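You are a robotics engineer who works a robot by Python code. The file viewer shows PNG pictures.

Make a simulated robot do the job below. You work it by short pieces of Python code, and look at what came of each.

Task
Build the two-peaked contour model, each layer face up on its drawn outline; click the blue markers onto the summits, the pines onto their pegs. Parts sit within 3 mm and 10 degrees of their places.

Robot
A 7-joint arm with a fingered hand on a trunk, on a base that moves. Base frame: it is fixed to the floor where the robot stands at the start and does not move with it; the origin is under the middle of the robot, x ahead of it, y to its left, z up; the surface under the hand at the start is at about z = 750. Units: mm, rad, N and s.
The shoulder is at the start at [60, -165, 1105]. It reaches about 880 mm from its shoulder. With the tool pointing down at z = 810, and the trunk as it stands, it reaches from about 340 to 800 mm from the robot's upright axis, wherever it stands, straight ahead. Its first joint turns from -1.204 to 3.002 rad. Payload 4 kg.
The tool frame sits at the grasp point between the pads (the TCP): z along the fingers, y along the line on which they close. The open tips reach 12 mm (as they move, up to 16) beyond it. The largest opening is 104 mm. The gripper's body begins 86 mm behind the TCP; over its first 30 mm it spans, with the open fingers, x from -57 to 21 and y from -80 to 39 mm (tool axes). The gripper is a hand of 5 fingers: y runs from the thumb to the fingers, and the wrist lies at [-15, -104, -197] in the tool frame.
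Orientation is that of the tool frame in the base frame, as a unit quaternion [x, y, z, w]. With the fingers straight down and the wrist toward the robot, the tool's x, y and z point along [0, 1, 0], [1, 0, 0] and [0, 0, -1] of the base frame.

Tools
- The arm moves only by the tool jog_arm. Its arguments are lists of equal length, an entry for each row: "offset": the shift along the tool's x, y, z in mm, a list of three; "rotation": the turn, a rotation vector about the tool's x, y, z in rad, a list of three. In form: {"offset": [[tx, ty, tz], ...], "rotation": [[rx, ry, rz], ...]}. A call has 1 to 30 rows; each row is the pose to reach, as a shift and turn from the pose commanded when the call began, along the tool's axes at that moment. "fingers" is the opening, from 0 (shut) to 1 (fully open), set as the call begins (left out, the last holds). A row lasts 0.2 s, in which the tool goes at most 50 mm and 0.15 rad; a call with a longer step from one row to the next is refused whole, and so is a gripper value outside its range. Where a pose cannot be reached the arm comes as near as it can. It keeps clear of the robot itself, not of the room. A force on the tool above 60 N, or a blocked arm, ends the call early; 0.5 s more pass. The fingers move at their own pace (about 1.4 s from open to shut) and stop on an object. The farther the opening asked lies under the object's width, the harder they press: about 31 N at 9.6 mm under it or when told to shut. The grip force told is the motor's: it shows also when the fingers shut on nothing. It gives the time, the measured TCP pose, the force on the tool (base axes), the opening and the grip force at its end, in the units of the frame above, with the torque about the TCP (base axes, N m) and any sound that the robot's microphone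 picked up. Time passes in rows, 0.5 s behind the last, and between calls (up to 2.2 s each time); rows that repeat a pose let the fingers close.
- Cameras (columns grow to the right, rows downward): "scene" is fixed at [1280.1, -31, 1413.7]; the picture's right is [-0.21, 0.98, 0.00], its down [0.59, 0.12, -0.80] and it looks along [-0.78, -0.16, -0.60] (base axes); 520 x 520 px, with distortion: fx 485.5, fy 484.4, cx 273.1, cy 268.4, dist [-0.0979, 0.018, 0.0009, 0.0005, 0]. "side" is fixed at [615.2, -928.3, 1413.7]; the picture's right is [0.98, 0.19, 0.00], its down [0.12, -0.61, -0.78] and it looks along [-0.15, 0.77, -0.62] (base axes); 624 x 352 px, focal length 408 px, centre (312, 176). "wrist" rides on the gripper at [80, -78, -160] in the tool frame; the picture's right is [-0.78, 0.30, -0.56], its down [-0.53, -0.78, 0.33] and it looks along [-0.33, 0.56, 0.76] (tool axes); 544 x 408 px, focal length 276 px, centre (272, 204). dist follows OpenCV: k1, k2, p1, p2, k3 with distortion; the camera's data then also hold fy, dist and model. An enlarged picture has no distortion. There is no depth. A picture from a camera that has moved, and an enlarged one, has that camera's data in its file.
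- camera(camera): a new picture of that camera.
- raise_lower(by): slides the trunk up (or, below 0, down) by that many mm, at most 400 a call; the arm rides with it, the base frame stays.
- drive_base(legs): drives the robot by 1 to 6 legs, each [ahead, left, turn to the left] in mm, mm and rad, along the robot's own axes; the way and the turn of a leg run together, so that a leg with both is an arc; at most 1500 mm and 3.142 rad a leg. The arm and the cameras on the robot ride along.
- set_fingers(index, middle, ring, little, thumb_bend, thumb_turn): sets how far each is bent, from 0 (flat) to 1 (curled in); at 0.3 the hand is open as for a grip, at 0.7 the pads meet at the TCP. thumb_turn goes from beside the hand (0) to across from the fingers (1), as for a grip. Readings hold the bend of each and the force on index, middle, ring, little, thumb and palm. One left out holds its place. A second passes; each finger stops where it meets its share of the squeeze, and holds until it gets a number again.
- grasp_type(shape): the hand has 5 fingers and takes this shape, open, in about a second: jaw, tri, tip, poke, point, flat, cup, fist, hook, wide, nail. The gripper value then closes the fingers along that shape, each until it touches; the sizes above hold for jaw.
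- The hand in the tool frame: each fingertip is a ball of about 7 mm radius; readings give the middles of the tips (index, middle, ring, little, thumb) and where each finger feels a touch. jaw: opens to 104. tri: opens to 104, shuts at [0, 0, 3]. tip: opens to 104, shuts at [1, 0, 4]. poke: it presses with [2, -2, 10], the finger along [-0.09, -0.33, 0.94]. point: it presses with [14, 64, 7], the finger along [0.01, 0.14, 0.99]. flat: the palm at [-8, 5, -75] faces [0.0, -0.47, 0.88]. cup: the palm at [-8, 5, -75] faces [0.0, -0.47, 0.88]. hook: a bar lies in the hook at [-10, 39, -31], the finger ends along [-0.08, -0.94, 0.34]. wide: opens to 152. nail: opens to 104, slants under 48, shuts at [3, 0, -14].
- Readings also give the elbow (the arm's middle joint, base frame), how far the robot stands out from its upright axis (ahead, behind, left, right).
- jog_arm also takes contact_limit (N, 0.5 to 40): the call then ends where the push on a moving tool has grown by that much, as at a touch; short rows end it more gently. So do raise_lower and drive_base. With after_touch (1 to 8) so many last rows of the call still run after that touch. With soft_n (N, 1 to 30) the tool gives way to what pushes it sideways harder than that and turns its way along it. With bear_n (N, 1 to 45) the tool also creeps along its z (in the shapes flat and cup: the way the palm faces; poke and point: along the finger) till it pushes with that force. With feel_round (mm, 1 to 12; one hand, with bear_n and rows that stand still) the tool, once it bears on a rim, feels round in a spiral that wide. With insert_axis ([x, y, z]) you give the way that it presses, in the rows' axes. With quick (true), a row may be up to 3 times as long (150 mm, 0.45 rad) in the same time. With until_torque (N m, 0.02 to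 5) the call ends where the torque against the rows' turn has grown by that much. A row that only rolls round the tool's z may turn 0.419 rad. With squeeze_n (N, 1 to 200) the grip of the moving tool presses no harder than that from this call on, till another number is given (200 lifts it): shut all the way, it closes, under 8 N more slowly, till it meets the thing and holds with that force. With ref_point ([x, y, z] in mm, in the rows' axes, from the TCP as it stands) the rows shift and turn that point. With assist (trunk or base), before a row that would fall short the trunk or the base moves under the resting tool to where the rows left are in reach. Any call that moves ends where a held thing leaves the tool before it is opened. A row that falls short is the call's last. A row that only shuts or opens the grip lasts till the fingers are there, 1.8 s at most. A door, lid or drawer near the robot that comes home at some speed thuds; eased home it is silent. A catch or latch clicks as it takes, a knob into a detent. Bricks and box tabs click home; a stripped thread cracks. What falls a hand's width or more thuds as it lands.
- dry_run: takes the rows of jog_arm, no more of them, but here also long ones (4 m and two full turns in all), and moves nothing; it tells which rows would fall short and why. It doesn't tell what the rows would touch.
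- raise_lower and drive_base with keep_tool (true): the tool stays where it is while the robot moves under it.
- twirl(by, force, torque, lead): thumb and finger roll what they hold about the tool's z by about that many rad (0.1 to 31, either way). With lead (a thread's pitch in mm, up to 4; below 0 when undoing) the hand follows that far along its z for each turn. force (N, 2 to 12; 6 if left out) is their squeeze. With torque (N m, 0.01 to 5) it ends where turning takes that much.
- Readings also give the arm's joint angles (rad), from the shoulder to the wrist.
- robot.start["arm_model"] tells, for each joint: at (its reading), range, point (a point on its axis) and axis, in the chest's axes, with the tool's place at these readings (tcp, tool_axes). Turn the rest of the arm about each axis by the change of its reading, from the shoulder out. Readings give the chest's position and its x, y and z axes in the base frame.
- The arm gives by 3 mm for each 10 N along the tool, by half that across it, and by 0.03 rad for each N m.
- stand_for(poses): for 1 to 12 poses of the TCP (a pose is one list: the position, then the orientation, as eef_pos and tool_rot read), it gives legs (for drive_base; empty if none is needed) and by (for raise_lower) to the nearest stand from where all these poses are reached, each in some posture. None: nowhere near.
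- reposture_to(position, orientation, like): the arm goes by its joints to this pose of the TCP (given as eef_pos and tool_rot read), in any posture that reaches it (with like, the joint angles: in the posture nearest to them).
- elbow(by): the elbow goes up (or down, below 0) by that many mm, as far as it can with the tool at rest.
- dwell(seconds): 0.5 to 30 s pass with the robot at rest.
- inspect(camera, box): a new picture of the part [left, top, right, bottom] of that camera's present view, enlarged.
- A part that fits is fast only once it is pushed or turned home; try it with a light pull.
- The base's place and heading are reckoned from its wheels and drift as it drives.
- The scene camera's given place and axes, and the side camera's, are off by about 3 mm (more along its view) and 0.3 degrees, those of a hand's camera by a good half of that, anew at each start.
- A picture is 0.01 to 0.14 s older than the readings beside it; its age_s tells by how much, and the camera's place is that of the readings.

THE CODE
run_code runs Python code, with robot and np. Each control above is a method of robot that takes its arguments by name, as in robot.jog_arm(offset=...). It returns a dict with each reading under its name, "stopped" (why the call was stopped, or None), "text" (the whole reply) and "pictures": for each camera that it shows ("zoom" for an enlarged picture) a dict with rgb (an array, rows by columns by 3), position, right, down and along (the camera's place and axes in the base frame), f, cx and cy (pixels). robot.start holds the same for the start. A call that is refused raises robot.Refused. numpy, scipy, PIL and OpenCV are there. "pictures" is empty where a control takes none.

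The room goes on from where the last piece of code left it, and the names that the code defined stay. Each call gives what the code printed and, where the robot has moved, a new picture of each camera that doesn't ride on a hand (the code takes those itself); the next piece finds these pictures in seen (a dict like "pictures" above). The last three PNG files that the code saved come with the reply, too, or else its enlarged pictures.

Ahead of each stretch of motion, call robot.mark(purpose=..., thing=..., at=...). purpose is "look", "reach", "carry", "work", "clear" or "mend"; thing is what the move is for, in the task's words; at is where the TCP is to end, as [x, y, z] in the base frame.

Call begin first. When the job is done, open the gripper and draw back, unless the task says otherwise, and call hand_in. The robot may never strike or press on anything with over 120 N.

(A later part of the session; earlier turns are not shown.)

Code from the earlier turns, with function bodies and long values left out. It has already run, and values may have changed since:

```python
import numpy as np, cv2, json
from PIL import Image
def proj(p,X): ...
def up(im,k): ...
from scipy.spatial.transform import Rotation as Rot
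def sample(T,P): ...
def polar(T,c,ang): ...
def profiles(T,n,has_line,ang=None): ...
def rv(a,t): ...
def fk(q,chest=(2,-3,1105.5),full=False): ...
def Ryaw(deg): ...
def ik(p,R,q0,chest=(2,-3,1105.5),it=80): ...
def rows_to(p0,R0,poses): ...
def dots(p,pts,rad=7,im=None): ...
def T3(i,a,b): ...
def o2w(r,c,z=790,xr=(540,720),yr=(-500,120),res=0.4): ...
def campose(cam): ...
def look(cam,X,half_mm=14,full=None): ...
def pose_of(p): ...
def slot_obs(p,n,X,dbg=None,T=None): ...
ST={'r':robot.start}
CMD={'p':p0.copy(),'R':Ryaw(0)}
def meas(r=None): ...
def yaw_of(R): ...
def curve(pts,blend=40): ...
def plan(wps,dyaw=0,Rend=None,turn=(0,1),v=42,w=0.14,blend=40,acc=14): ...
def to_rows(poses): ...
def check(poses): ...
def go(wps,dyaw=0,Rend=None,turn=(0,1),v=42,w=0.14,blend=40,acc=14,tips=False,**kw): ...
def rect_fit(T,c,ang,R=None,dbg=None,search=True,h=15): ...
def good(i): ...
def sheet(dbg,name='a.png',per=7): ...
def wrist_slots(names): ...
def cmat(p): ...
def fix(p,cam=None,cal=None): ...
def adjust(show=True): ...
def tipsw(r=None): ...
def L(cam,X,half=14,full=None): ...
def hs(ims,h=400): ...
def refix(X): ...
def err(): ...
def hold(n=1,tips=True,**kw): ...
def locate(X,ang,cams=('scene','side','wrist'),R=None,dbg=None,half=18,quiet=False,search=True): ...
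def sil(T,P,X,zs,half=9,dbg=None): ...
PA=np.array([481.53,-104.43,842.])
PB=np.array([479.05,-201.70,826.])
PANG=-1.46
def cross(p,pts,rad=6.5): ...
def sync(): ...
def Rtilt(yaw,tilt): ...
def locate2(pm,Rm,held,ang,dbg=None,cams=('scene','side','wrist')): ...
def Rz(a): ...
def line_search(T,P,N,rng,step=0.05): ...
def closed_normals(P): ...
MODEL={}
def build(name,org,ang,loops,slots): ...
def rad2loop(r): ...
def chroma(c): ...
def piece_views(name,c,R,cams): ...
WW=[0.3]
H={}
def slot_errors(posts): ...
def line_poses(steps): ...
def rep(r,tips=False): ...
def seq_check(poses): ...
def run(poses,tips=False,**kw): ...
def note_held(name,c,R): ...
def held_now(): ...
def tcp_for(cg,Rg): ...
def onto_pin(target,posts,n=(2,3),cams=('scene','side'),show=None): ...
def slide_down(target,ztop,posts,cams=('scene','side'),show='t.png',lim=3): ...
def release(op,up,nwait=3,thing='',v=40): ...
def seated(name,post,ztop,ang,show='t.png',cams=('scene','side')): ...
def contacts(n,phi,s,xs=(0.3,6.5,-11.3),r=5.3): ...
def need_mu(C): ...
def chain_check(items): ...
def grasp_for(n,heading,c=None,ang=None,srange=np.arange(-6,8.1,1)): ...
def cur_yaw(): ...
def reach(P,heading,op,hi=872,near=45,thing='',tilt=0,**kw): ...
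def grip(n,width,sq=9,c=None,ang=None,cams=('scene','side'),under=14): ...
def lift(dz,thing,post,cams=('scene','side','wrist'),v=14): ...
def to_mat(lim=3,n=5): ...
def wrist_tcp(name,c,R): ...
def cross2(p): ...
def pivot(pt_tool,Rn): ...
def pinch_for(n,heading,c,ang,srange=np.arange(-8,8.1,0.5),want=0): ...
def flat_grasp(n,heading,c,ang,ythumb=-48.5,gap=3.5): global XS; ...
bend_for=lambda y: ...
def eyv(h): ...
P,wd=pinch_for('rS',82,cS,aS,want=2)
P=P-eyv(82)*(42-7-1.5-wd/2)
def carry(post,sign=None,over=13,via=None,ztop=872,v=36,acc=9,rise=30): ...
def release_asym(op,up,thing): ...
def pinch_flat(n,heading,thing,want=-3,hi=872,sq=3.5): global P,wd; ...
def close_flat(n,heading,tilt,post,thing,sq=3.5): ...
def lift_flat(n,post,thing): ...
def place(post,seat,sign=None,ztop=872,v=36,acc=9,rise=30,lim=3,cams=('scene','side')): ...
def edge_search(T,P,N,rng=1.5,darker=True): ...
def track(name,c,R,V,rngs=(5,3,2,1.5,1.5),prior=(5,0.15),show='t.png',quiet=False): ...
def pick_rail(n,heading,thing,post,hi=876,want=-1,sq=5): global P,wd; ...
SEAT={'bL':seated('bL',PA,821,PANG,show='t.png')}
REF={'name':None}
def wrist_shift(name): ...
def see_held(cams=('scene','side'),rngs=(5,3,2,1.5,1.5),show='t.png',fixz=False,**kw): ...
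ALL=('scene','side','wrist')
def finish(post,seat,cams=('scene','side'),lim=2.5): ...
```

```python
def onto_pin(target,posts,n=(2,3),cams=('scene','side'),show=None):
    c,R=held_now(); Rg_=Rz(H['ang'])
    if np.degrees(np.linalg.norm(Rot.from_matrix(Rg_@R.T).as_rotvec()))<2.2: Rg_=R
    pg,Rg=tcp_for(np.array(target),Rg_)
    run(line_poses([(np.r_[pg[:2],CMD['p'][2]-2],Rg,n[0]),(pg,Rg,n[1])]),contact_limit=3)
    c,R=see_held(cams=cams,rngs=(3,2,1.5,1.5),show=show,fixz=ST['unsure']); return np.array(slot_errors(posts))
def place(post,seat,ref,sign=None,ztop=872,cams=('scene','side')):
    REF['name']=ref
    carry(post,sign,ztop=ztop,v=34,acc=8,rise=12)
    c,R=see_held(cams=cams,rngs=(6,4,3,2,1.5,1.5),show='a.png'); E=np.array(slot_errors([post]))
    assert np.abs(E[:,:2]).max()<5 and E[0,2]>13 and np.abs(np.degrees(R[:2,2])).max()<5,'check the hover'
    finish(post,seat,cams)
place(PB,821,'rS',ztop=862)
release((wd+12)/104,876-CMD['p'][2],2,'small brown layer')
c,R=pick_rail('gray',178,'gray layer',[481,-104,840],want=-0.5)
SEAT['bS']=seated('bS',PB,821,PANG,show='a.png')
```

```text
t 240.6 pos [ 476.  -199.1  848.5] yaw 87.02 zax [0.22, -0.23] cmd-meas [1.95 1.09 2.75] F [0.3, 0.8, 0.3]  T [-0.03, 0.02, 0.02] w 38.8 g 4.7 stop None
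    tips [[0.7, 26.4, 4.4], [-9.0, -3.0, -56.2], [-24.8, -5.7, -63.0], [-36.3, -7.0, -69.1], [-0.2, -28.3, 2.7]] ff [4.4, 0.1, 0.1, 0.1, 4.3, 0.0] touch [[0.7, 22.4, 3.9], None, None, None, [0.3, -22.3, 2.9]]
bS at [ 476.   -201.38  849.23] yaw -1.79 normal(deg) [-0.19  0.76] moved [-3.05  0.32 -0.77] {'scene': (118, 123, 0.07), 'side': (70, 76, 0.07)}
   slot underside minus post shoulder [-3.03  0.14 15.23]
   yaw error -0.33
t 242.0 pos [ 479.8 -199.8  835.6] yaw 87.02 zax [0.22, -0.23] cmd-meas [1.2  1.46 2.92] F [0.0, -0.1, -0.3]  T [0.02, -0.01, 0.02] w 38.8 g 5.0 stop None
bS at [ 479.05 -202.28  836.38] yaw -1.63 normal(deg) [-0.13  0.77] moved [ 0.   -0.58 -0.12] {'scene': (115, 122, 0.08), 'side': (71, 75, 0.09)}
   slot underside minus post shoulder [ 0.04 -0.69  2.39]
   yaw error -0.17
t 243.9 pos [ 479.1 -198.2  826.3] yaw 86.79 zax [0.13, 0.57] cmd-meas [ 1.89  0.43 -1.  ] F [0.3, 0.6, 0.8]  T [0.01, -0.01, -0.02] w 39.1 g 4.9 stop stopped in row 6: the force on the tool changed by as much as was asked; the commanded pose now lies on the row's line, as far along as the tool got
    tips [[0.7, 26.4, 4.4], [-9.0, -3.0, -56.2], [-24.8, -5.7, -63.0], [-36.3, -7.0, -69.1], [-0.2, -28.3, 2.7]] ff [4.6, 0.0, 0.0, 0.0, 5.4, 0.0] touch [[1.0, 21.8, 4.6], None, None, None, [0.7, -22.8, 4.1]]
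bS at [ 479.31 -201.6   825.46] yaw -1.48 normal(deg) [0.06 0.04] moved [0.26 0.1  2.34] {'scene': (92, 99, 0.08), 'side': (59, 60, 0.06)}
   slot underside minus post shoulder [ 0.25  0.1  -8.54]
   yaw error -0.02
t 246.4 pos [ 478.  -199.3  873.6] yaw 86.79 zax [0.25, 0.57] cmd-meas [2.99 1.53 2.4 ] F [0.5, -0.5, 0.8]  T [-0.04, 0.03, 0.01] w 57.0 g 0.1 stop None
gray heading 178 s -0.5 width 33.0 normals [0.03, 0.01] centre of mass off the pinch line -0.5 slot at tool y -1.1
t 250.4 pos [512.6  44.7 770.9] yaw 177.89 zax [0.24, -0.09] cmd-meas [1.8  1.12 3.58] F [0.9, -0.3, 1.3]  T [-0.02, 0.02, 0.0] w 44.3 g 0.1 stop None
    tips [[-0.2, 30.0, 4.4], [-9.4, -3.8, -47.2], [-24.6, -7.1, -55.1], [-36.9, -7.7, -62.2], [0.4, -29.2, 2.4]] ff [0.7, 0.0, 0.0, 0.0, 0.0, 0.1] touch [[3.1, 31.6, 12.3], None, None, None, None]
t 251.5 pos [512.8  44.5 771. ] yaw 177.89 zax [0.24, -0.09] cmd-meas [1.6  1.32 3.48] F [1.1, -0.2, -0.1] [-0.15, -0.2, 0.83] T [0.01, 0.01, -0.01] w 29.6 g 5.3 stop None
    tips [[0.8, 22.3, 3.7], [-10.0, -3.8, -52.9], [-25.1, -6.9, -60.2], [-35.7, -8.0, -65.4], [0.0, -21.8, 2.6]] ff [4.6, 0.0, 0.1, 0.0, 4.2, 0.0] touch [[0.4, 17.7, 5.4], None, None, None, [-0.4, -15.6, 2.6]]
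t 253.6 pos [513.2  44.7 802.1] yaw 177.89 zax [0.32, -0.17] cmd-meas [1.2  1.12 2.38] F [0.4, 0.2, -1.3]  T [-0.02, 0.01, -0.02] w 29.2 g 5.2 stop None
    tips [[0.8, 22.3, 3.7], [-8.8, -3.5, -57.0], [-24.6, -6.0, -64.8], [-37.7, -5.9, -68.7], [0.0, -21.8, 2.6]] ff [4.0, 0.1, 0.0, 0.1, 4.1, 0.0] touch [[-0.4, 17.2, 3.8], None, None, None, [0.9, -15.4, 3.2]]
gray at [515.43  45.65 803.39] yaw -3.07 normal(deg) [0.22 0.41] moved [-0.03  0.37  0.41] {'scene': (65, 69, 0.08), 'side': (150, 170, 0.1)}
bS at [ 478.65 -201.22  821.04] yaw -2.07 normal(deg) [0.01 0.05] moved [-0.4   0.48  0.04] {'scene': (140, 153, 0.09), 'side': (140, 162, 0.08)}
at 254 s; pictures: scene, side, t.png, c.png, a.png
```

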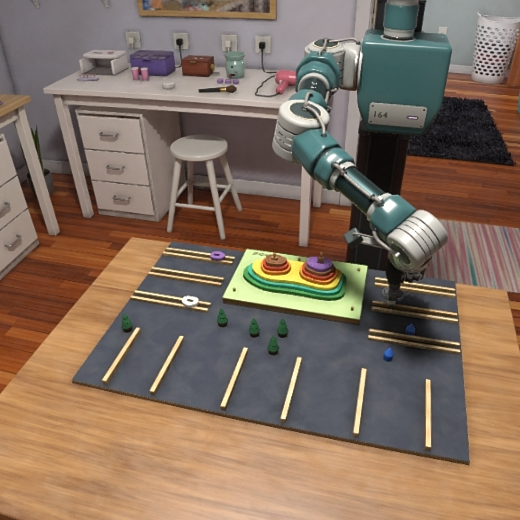

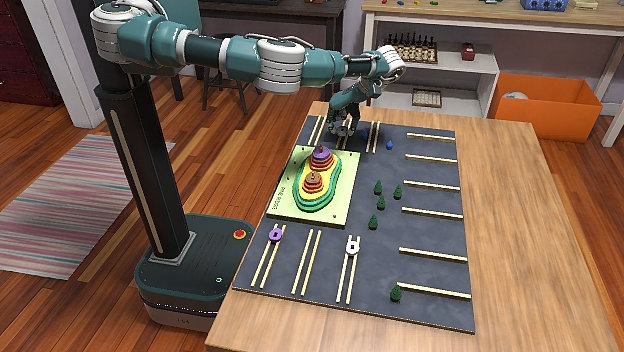

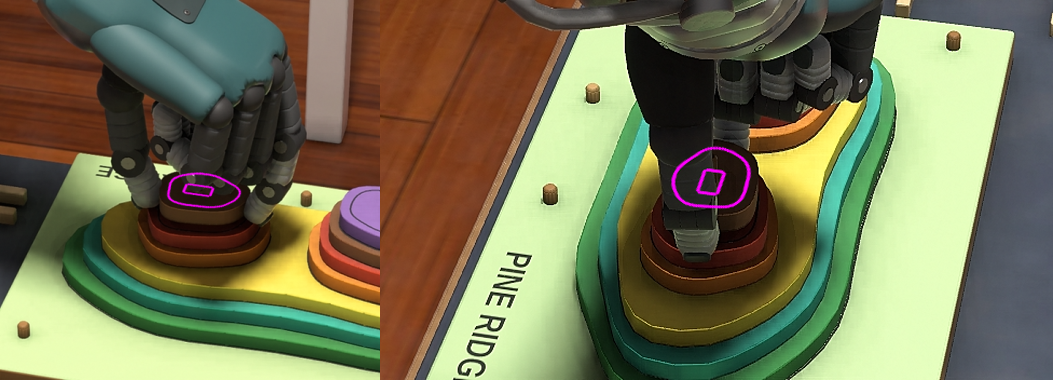

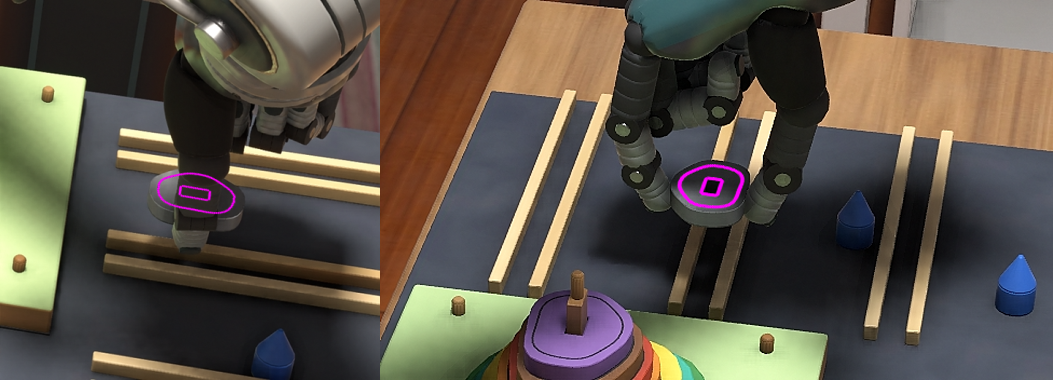

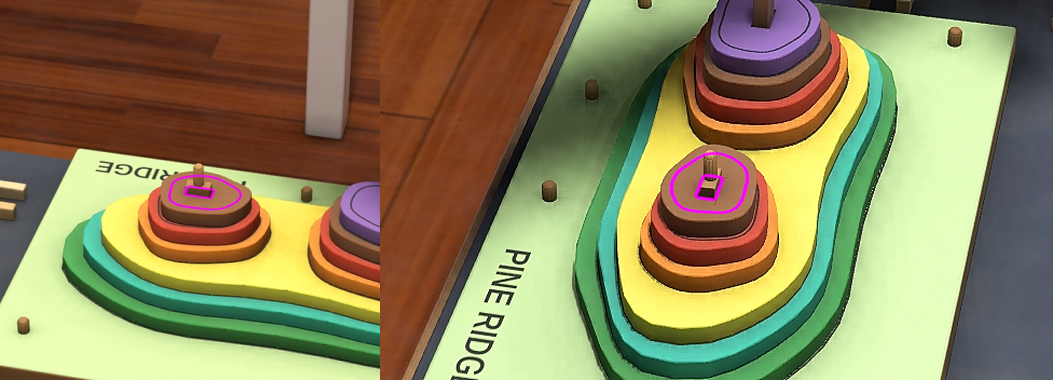

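```python
CMD['p'][2]-=4.0; note_held('gray',H['cw'],H['Rw'])
_see=see_held
def see_held(cams=('scene','side'),rngs=(5,3,2,1.5,1.5),show='t.png',fixz=False,**kw):
    return _see(cams,(6,)+tuple(rngs) if fixz else rngs,show,False,**kw)
def finish(post,seat,cams=('scene','side'),lim=2.5,slack=7.5):
    E=onto_pin([post[0],post[1],post[2]+10.5],[post],show='b.png',cams=cams)
    assert not ST['r']['stopped'] and np.abs(E[:,:2]).max()<1.5 and E[0,2]>0.6,'check the pin'
    E=slide_down(post,seat,[post],show='t.png',lim=lim,cams=cams)
    assert H['cw'][2]<min(seat+slack,post[2]+7),'not down'
place(PA,837,'pL',sign=-1,ztop=882)
```

```text
t 259.2 pos [ 482.2 -104.5  863.8] yaw -0.32 zax [-0.0, -0.49] cmd-meas [ 0.35 -0.09 -0.71] F [-0.1, 0.0, -0.3]  T [0.0, 0.01, 0.02] w 29.1 g 5.0 stop None
    tips [[0.8, 22.3, 3.7], [-8.8, -3.5, -57.0], [-24.6, -6.0, -64.8], [-37.7, -5.9, -68.7], [0.0, -21.8, 2.6]] ff [3.9, 0.0, 0.0, 0.0, 3.9, 0.1] touch [[-0.1, 16.9, 3.6], None, None, None, [1.4, -16.4, 3.2]]
gray at [ 481.09 -103.94  866.07] yaw 178.38 normal(deg) [-0.2   0.68] moved [-0.44  0.49  0.07] {'scene': (65, 91, 0.12), 'side': (113, 117, 0.09)}
   slot underside minus post shoulder [-0.42  0.39 16.07]
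   yaw error -0.16
t 260.6 pos [ 481.3 -106.9  849.5] yaw -0.32 zax [-0.0, -0.49] cmd-meas [1.69 1.82 0.02] F [-0.1, -0.4, -0.1]  T [0.03, -0.01, -0.01] w 29.1 g 5.0 stop None
gray at [ 481.04 -105.08  852.2 ] yaw 178.44 normal(deg) [-0.57  0.32] moved [-0.49 -0.65 -0.3 ] {'scene': (58, 81, 0.09), 'side': (114, 124, 0.1)}
   slot underside minus post shoulder [-0.39 -0.7   2.2 ]
   yaw error -0.10
t 262.4 pos [ 481.3 -106.4  839.6] yaw -0.33 zax [-0.33, -0.49] cmd-meas [ 2.15  1.98 -1.  ] F [-0.8, -0.1, 0.7]  T [0.0, 0.0, 0.01] w 29.6 g 5.2 stop stopped in row 6: the force on the tool changed by as much as was asked; the commanded pose now lies on the row's line, as far along as the tool got
    tips [[0.8, 22.3, 3.7], [-8.8, -3.5, -57.0], [-25.2, -5.0, -63.8], [-37.7, -5.9, -68.7], [0.1, -21.4, 3.2]] ff [5.3, 0.0, 0.0, 0.0, 4.7, 0.1] touch [[-0.9, 18.2, 5.4], None, None, None, [-0.4, -16.5, 3.2]]
gray at [ 482.   -104.69  842.5 ] yaw 177.29 normal(deg) [0.34 0.62] moved [ 0.47 -0.26  1.2 ] {'scene': (57, 69, 0.08), 'side': (99, 122, 0.1)}
   slot underside minus post shoulder [ 0.43 -0.34 -7.5 ]
   yaw error -1.25
at 262 s; pictures: scene, side, a.png, b.png, t.png
```

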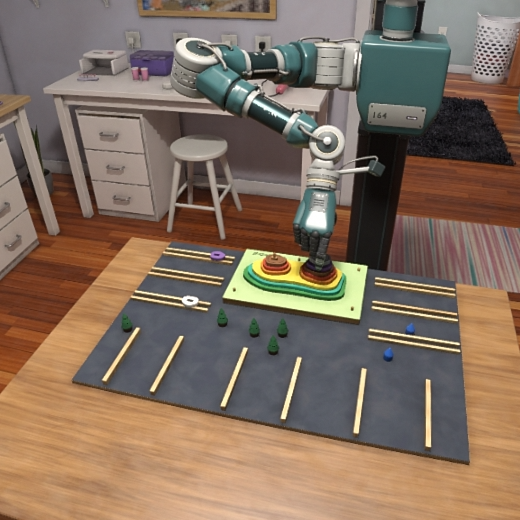

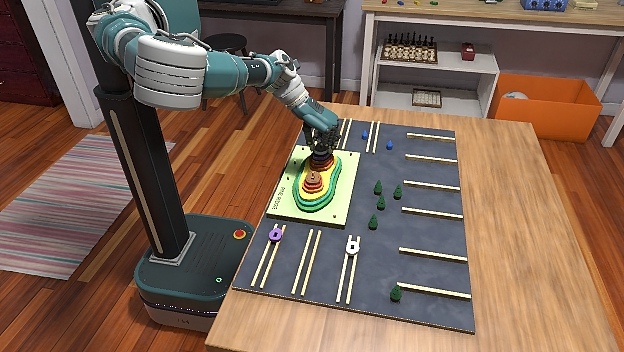

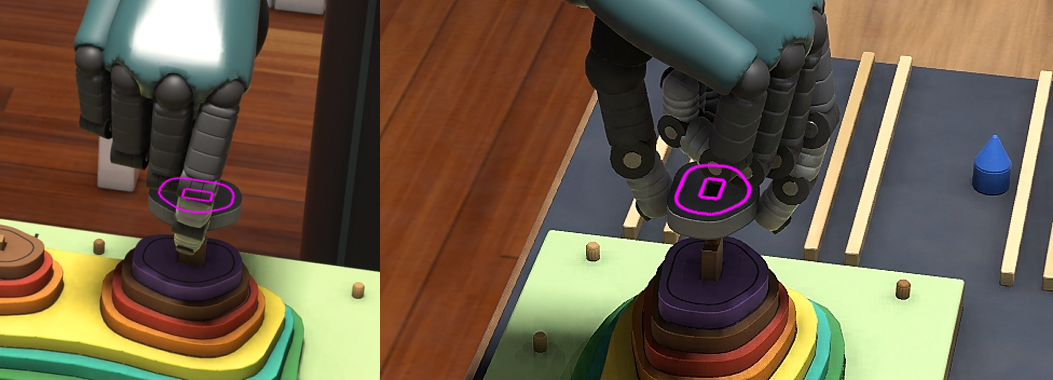

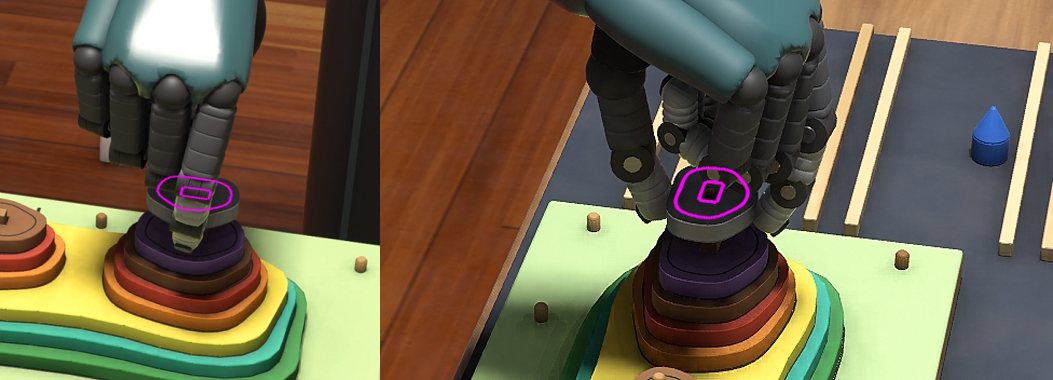

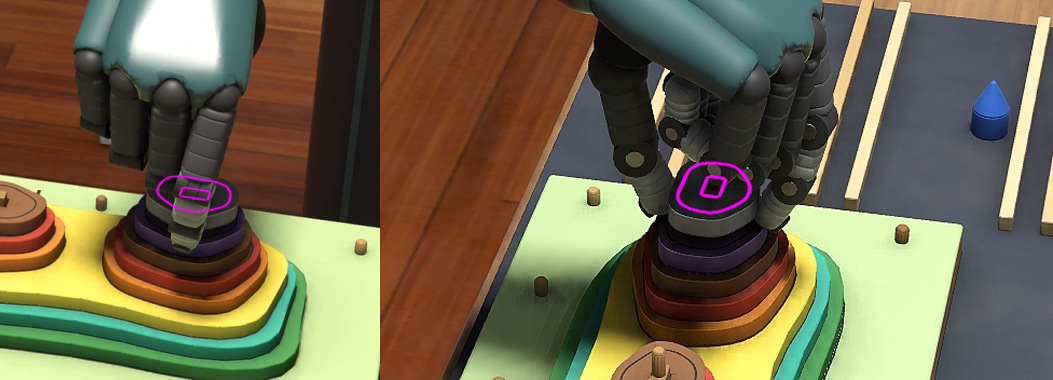

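```python
def pick_rail(n,heading,thing,post,hi=876,want=-1,sq=5,dz=2.2):
    global P,wd
    M=MODEL[n]; P,wd=pinch_for(n,heading,M['org'],M['ang'],want=want); P[2]+=dz
    reach(P,heading,(wd+12)/104,hi=hi,thing=thing,squeeze_n=sq)
    assert abs(meas()[0][2]-1-P[2])<2.5,'height?'
    grip(n,wd,sq=sq)
    r=ST['r']; assert r['gripper_force']>2.5 and abs(r['width']-wd)<6.5,'grip?'
    robot.mark(purpose='carry',thing=thing,at=np.round(post).tolist())
    go([CMD['p']+[0,0,30]],v=12,acc=3,tips=True)
    REF['name']=None
    return see_held(cams=('scene','side'),rngs=(4,3,2,1.5,1.5),prior=(5,0.06),show='c.png')
release((wd+12)/104,876-CMD['p'][2],2,'gray layer')
c,R=pick_rail('white',-4,'white layer',[481,-104,848],sq=4.5)
SEAT['gray']=seated('gray',PA,837,PANG+180,show='a.png')
```

```text
t 264.9 pos [ 481.9 -105.4  878.9] yaw -0.33 zax [-0.33, -0.49] cmd-meas [ 1.55  0.98 -2.9 ] F [-0.1, -0.7, -0.4]  T [0.03, 0.03, 0.02] w 44.5 g 0.1 stop None
white heading -4 s -1.0 width 25.8 normals [0.02, 0.02] centre of mass off the pinch line 0.4 slot at tool y -1.1
t 268.1 pos [ 590.2 -355.8  776.6] yaw -4.05 zax [0.24, -0.09] cmd-meas [ 1.69  1.86 -1.46] F [0.2, 0.3, -0.1]  T [0.03, -0.01, 0.02] w 37.6 g 0.0 stop None
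    tips [[-0.6, 26.5, 3.5], [-8.3, -4.6, -48.5], [-25.0, -7.1, -55.0], [-36.9, -9.3, -62.2], [-0.8, -27.8, 3.2]] ff [0.0, 0.0, 0.0, 0.1, 0.1, 0.0] touch None
t 269.2 pos [ 590.1 -356.2  776.7] yaw -4.05 zax [0.24, -0.09] cmd-meas [ 1.79  2.26 -1.56] F [0.2, -0.5, 0.4] [0.08, 0.09, 0.05] T [-0.02, 0.02, 0.06] w 24.1 g 4.4 stop None
    tips [[-0.6, 17.0, 3.7], [-7.8, -3.2, -52.6], [-24.7, -6.5, -60.2], [-36.2, -7.5, -65.8], [-0.2, -20.4, 3.2]] ff [4.1, 0.0, 0.0, 0.0, 4.1, 0.0] touch [[1.9, 12.3, 4.3], None, None, None, [-0.8, -13.9, 1.8]]
t 270.8 pos [ 590.2 -354.2  807.7] yaw -4.05 zax [0.24, -0.09] cmd-meas [ 1.69  0.26 -2.56] F [0.2, 0.7, 0.8]  T [-0.03, 0.02, 0.0] w 21.1 g 5.5 stop None
    tips [[0.8, 16.9, 3.8], [-8.3, -2.7, -55.9], [-25.4, -5.6, -63.3], [-36.0, -6.5, -69.4], [-0.2, -20.4, 3.2]] ff [4.0, 0.1, 0.0, 0.1, 3.8, 0.1] touch [[0.7, 11.0, 4.0], None, None, None, [-0.4, -14.5, 3.0]]
white at [ 590.83 -351.81  803.64] yaw 1.18 normal(deg) [-0.6   1.05] moved [-0.    1.06  0.7 ] {'scene': (90, 138, 0.12), 'side': (26, 93, 0.15)}
gray at [ 481.49 -104.7   837.09] yaw 177.92 normal(deg) [-0.15 -0.12] moved [-0.04 -0.27  0.09] {'scene': (141, 148, 0.09), 'side': (38, 46, 0.05)}
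at 271 s; pictures: scene, side, c.png, a.png
```

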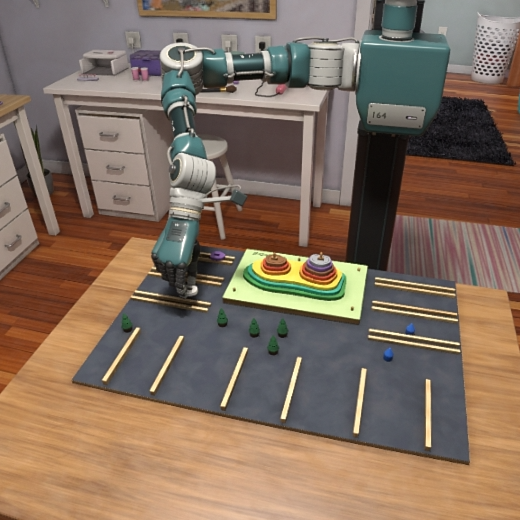

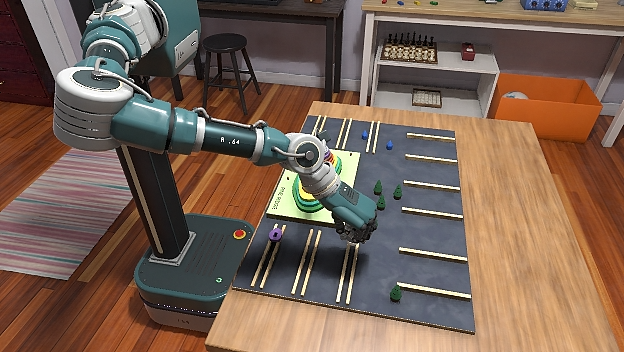

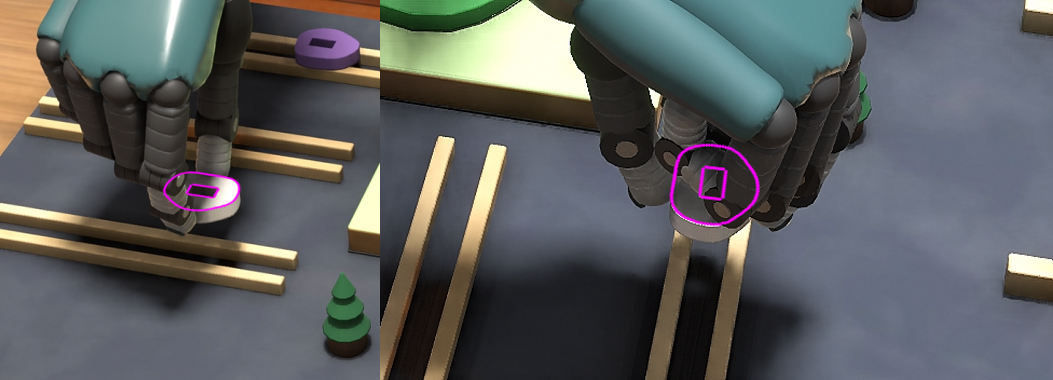

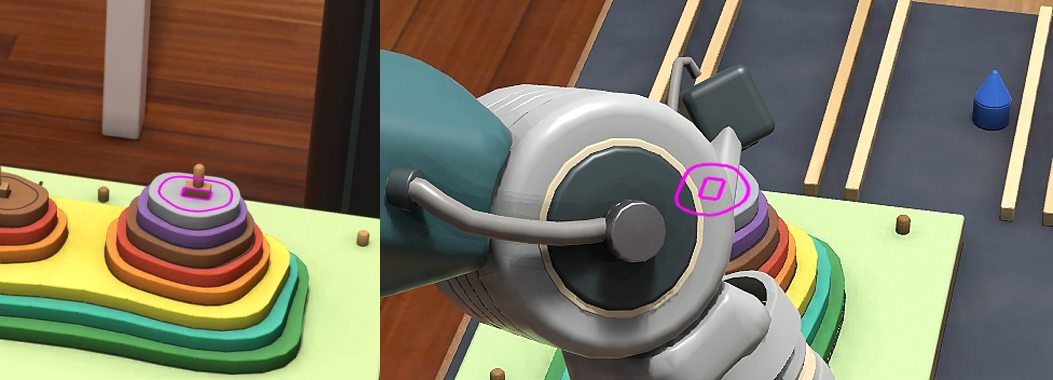

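```python
REF['name']='gray'
carry(PA,ztop=882,v=34,acc=8,rise=12)
c,R=see_held(cams=ALL,rngs=(4,4,3,2,1.5,1.5),show='a.png',prior=(5,0.06)); E=np.array(slot_errors([PA]))
```

```text
t 274.2 pos [ 480.5 -108.6  868.6] yaw -6.57 zax [-0.42, 1.16] cmd-meas [ 2.    1.96 -1.15] F [-0.5, 0.1, 0.5]  T [0.01, 0.01, 0.01] w 23.3 g 4.6 stop None
    tips [[0.8, 16.9, 3.8], [-8.3, -2.7, -55.9], [-25.4, -5.6, -63.3], [-36.0, -6.5, -69.4], [2.3, -18.0, 1.1]] ff [3.9, 0.1, 0.0, 0.0, 4.0, 0.1] touch [[0.6, 11.4, 4.2], None, None, None, [2.1, -13.2, 3.0]]
gray at [ 481.83 -105.57  837.94] yaw 177.93 normal(deg) [-0.15 -0.11] moved [ 0.34 -0.87  0.85] {'wrist': (56, 62, 0.07)}
white at [ 480.53 -103.02  865.44] yaw -4.51 normal(deg) [ 0.46 -3.07] moved [-1.    1.41 -0.56] {'scene': (66, 133, 0.14), 'side': (29, 101, 0.14), 'wrist': (110, 167, 0.14)}
   slot underside minus post shoulder [-1.11  1.82 15.45]
   yaw error -3.05
at 274 s; pictures: scene, side, a.png
```

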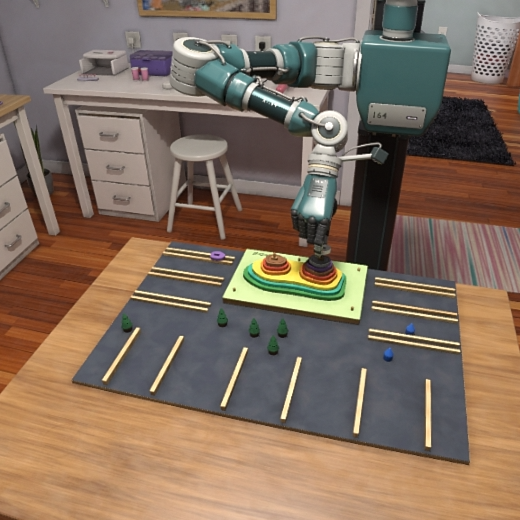

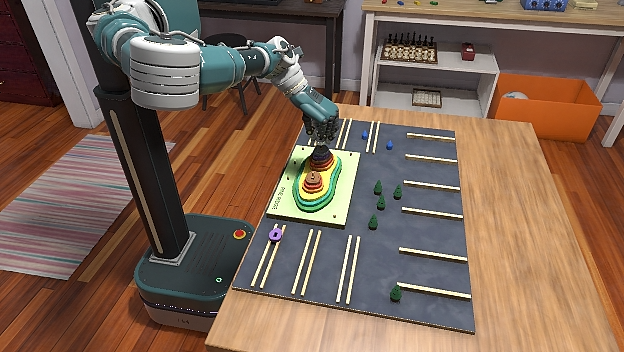

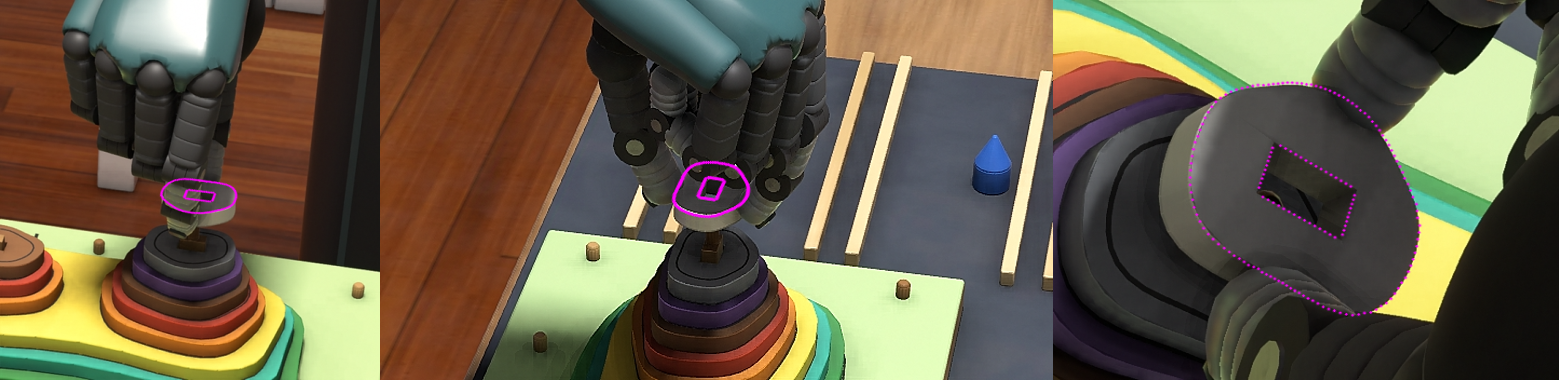

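```python
E=onto_pin([PA[0],PA[1],852.5],[PA],show='b.png',cams=ALL); print(ST['r']['fingertips'])
```

```text
t 275.6 pos [ 481.5 -108.5  855.7] yaw -3.64 zax [0.09, -2.11] cmd-meas [ 2.16  0.67 -0.98] F [-1.2, 0.2, -0.2]  T [-0.01, -0.03, -0.01] w 22.3 g 4.4 stop None
gray at [ 482.15 -104.86  836.48] yaw 177.92 normal(deg) [-0.15 -0.12] moved [ 0.67 -0.16 -0.61] {'wrist': (46, 53, 0.06)}
white at [ 481.5  -105.36  852.36] yaw -0.42 normal(deg) [-0.5   2.01] moved [-0.03 -0.93 -0.14] {'scene': (84, 125, 0.14), 'side': (74, 140, 0.15), 'wrist': (120, 168, 0.15)}
   slot underside minus post shoulder [ 0.07 -1.21  2.37]
   yaw error 1.04
[[0.8, 16.9, 3.8], [-8.3, -2.7, -55.9], [-25.4, -5.6, -63.3], [-36.0, -6.5, -69.4], [0.6, -19.1, 2.5]]
at 276 s; pictures: scene, side, b.png
```

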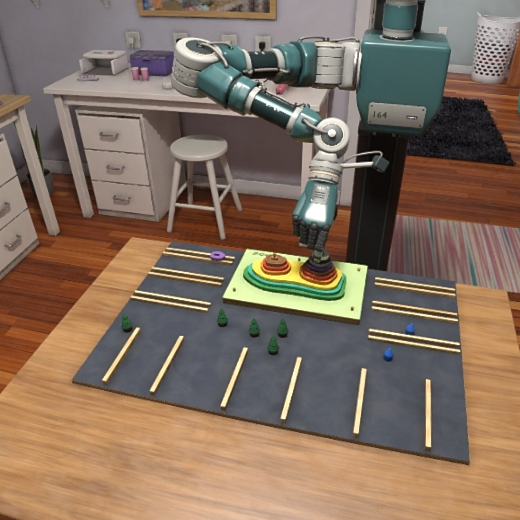

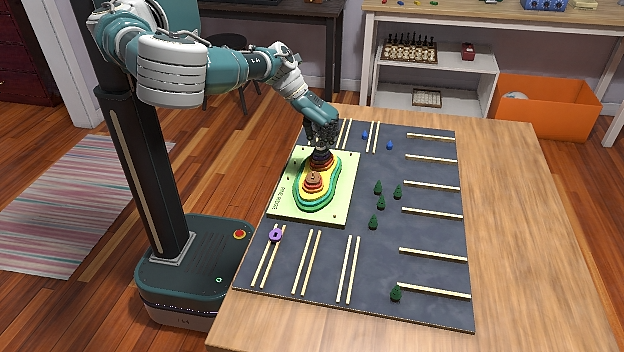

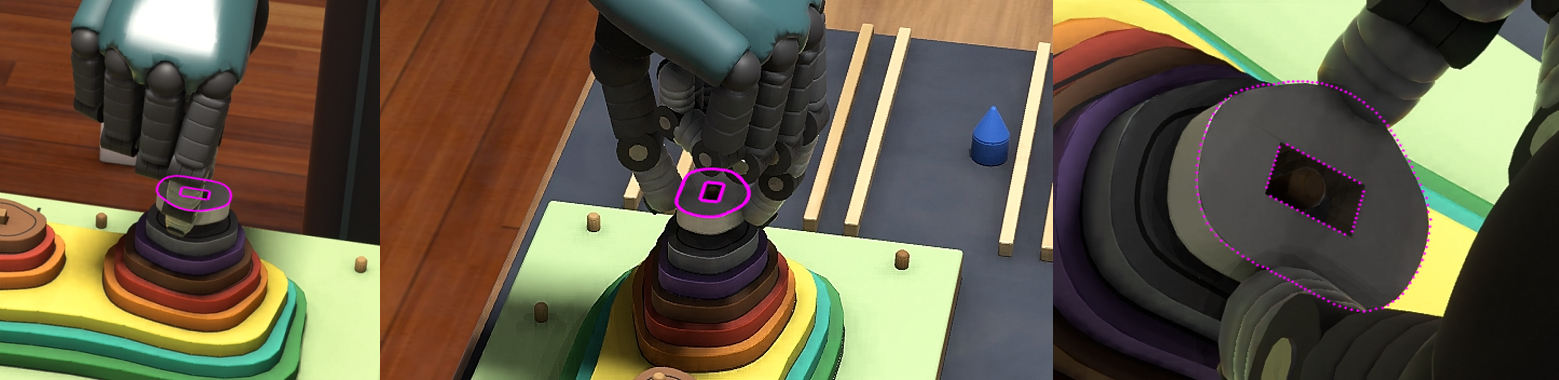

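```python
c,R=see_held(cams=ALL,rngs=(2,1.5,1.5),show='b.png'); E=np.array(slot_errors([PA]))
z=H['V']['wrist'][0]; im=np.clip(z['rgb'].astype(float)*3,0,255).astype(np.uint8)
for zz in(850,851.5,853.5):
    a=np.linspace(0,2*np.pi,40); rr=2.5 if zz<853 else 1.4
    for u,v in proj(z,np.c_[PA[0]+rr*np.cos(a),PA[1]+rr*np.sin(a),zz+0*a]): cv2.circle(im,(int(u),int(v)),0,(0,255,0),-1)
Image.fromarray(up(im,2)).save('a.png')
```

```text
gray at [ 482.13 -104.84  836.53] yaw 177.92 normal(deg) [-0.15 -0.12] moved [ 0.65 -0.14 -0.56] {'wrist': (46, 53, 0.07)}
white at [ 481.5  -105.35  852.35] yaw -0.41 normal(deg) [-0.63  1.87] moved [ 0.    0.01 -0.01] {'scene': (93, 128, 0.13), 'side': (59, 146, 0.13), 'wrist': (118, 165, 0.15)}
   slot underside minus post shoulder [ 0.09 -1.18  2.35]
   yaw error 1.05
at 276 s; pictures: b.png, a.png
```

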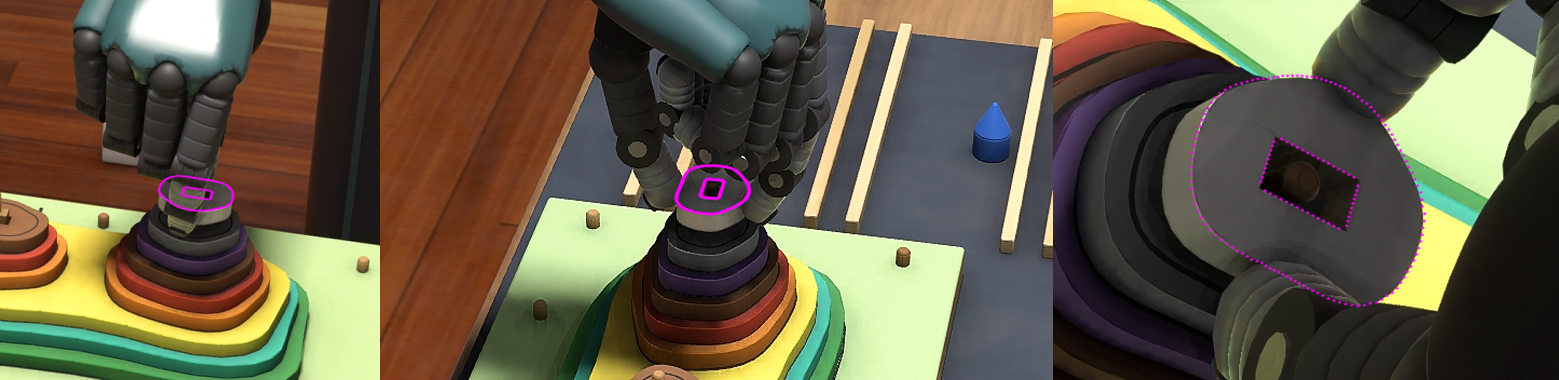

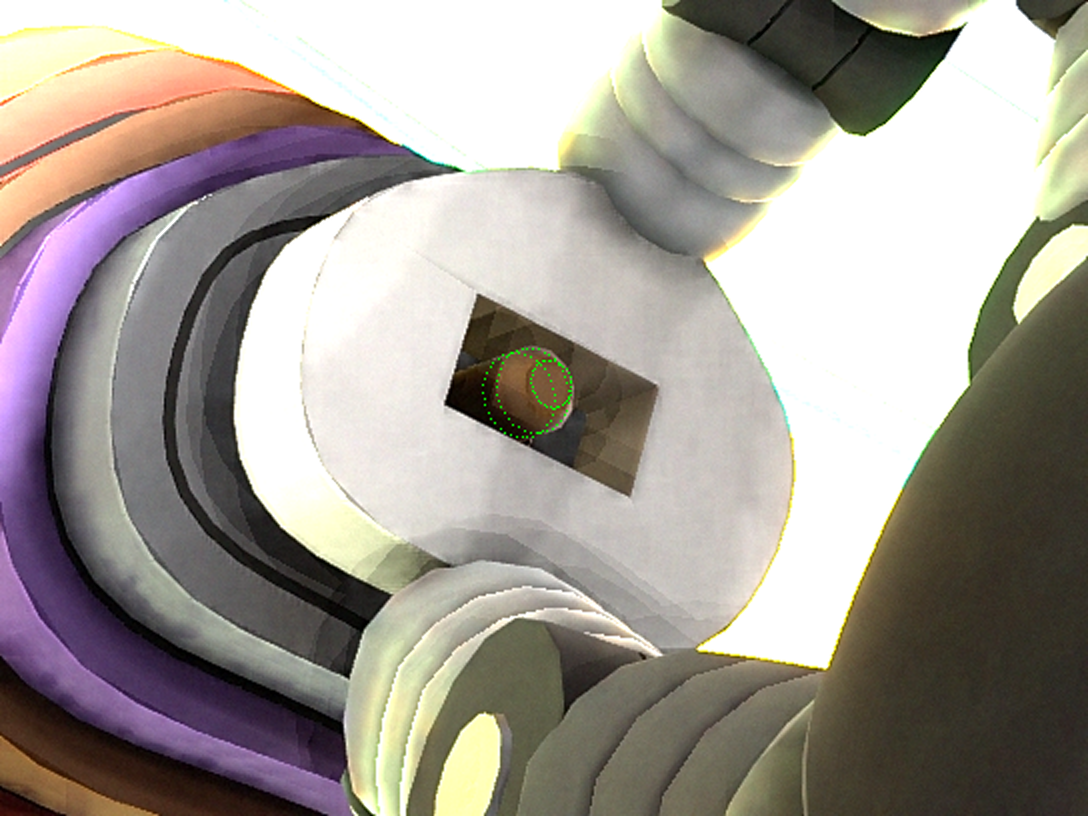

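```python
def slide_down(target,ztop,posts,cams=('scene','side'),show='t.png',lim=3):
    pg,Rg=tcp_for(np.array([target[0],target[1],ztop]),Rz(H['ang'])); z0=CMD['p'][2]; D=z0-pg[2]
    st=[(np.r_[pg[:2],z0-0.2],Rg,2),(np.r_[pg[:2],z0-min(5,D/2)],Rg,2),(pg,Rg,max(2,int(np.ceil((D-min(5,D/2))/4.5))))]
    run(line_poses(st),contact_limit=lim,tips=True)
    c,R=see_held(cams=cams,rngs=(3,3,2,1.5,1.5),show=show); return np.array(slot_errors(posts))
E=slide_down(PA,845,[PA],cams=ALL,lim=2)
```

```text
t 277.9 pos [ 481.4 -106.4  849.4] yaw -4.46 zax [-0.34, -0.31] cmd-meas [ 2.27 -0.63 -2.14] F [0.6, 0.8, 0.8]  T [0.0, -0.02, -0.05] w 23.1 g 4.6 stop None
    tips [[-0.1, 17.6, 4.2], [-8.3, -2.7, -55.9], [-25.4, -5.6, -63.3], [-36.0, -6.5, -69.4], [1.4, -19.8, 3.6]] ff [4.9, 0.1, 0.0, 0.1, 4.0, 0.0] touch [[1.6, 13.7, 5.4], None, None, None, [1.1, -14.3, 3.7]]
gray at [ 481.68 -104.53  835.98] yaw 177.93 normal(deg) [-0.15 -0.12] moved [ 0.2   0.16 -1.11] {'wrist': (32, 46, 0.16)}
white at [ 481.4  -104.75  845.89] yaw -2.59 normal(deg) [0.3  3.29] moved [-0.13 -0.32  0.89] {'scene': (41, 120, 0.16), 'side': (63, 129, 0.17), 'wrist': (84, 160, 0.14)}
   slot underside minus post shoulder [-0.15 -0.78 -4.09]
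   yaw error -1.13
at 278 s; pictures: scene, side, t.png
```

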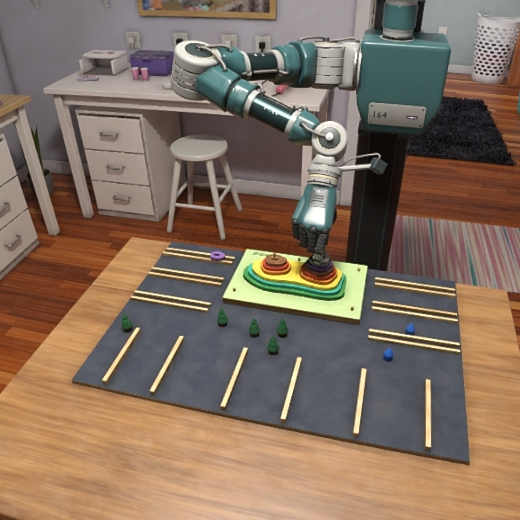

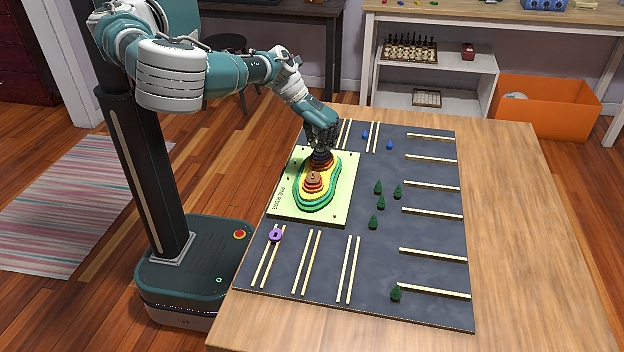

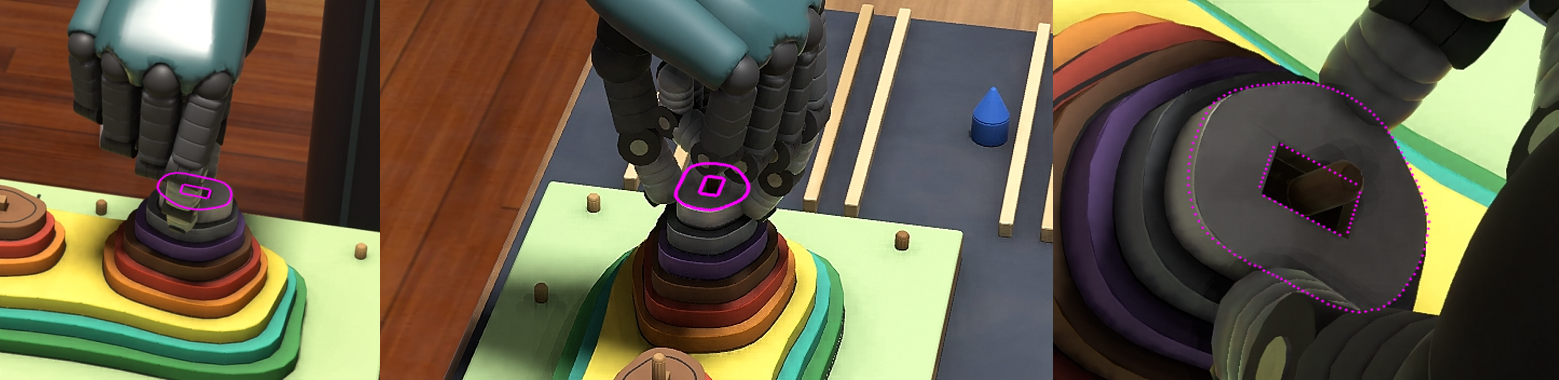

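```python
release((wd+12)/104,880-CMD['p'][2],2,'white layer')
c,R=pick_rail('pS',1,'small purple layer',[479,-202,832],hi=880,want=0,sq=4.5)
SEAT['white']=seated('white',PA,845,PANG,show='t.png')
REF['name']='bS'
carry(PB,ztop=864,v=30,acc=7,rise=8)
c,R=see_held(cams=ALL,rngs=(4,4,3,2,1.5,1.5),show='a.png',prior=(5,0.06)); E=np.array(slot_errors([PB]))
```

```text
t 280.3 pos [ 481.1 -108.1  880.2] yaw -4.46 zax [-0.34, -0.31] cmd-meas [ 2.57  1.07 -0.2 ] F [0.1, 0.3, 0.3]  T [-0.01, 0.01, 0.0] w 39.0 g 0.0 stop None
pS heading 1 s 0.0 width 26.3 normals [0.0, 0.01] centre of mass off the pinch line 2.0 slot at tool y 0.4
t 284.1 pos [ 422.5 -349.4  777.8] yaw 0.65 zax [0.0, 0.0] cmd-meas [ 2.39  0.52 -2.64] F [0.1, 0.0, -0.3]  T [0.01, -0.03, 0.01] w 39.5 g 0.1 stop None
    tips [[0.3, 25.6, 3.9], [-9.1, -4.3, -46.8], [-25.0, -7.5, -54.4], [-36.2, -7.9, -61.4], [0.0, -26.7, 3.4]] ff [0.0, 0.1, 0.0, 0.1, 0.1, 0.0] touch None
t 285.2 pos [ 422.9 -349.4  778.2] yaw 0.65 zax [0.0, 0.0] cmd-meas [ 1.99  0.52 -3.04] F [0.4, 0.0, 0.7] [0.08, -0.08, 0.39] T [-0.01, 0.02, 0.02] w 20.7 g 4.4 stop None
    tips [[1.4, 17.8, 4.1], [-9.0, -3.5, -51.3], [-24.1, -6.9, -59.9], [-36.6, -6.9, -65.1], [0.3, -19.1, 3.9]] ff [4.5, 0.0, 0.0, 0.0, 4.6, 0.0] touch [[0.9, 11.5, 4.5], None, None, None, [1.7, -12.9, 2.7]]
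t 286.8 pos [ 422.9 -349.8  807.6] yaw 0.65 zax [0.0, 0.0] cmd-meas [ 1.99  0.92 -2.44] F [0.3, -0.1, -0.5]  T [0.01, 0.0, -0.01] w 20.5 g 4.6 stop None
    tips [[-0.5, 17.6, 4.0], [-9.1, -3.0, -55.9], [-25.5, -5.5, -62.7], [-37.4, -6.3, -69.2], [0.3, -19.1, 3.9]] ff [4.4, 0.0, 0.0, 0.0, 4.3, 0.0] touch [[0.8, 13.5, 3.9], None, None, None, [1.1, -12.7, 3.1]]
pS at [ 423.96 -349.2   802.21] yaw 2.24 normal(deg) [2.38 3.23] moved [-1.33 -0.33 -0.75] {'scene': (75, 90, 0.14), 'side': (40, 102, 0.16)}
white at [ 480.96 -103.98  844.95] yaw -2.33 normal(deg) [ 0.97 -0.44] moved [-0.57  0.45 -0.05] {'scene': (142, 161, 0.09), 'side': (151, 165, 0.11)}
t 288.4 pos [ 427.1 -335.3  858.5] yaw 0.08 zax [0.65, 0.65] cmd-meas [ 0.9  1.3 -1. ] F [-0.5, -0.3, 0.2]  T [0.06, -0.04, -0.02] w 16.1 g 4.1 stop stopped in row 6: the held thing left the tool; the commanded pose is now the measured one
    tips [[0.8, 9.0, 1.2], [-8.8, -4.2, -48.7], [-24.6, -6.9, -57.2], [-36.3, -7.8, -64.8], [0.9, -12.5, 1.9]] ff [0.0, 0.1, 0.1, 0.0, 0.1, 0.0] touch None
bS at [ 479.22 -200.64  821.96] yaw -2.07 normal(deg) [-0.01  0.05] moved [0.58 0.58 0.92] {'wrist': (134, 149, 0.05)}
pS at [ 426.72 -334.07  851.2 ] yaw -0.03 normal(deg) [3.14 3.69] moved [-0.37  0.2  -3.34] {'scene': (3, 3, 0.08), 'side': (15, 45, 0.16), 'wrist': (18, 31, 0.17)}
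   slot underside minus post shoulder [ -49.36 -134.19   17.23]
   yaw error 1.43
at 289 s; pictures: scene, side, c.png, t.png, a.png
```

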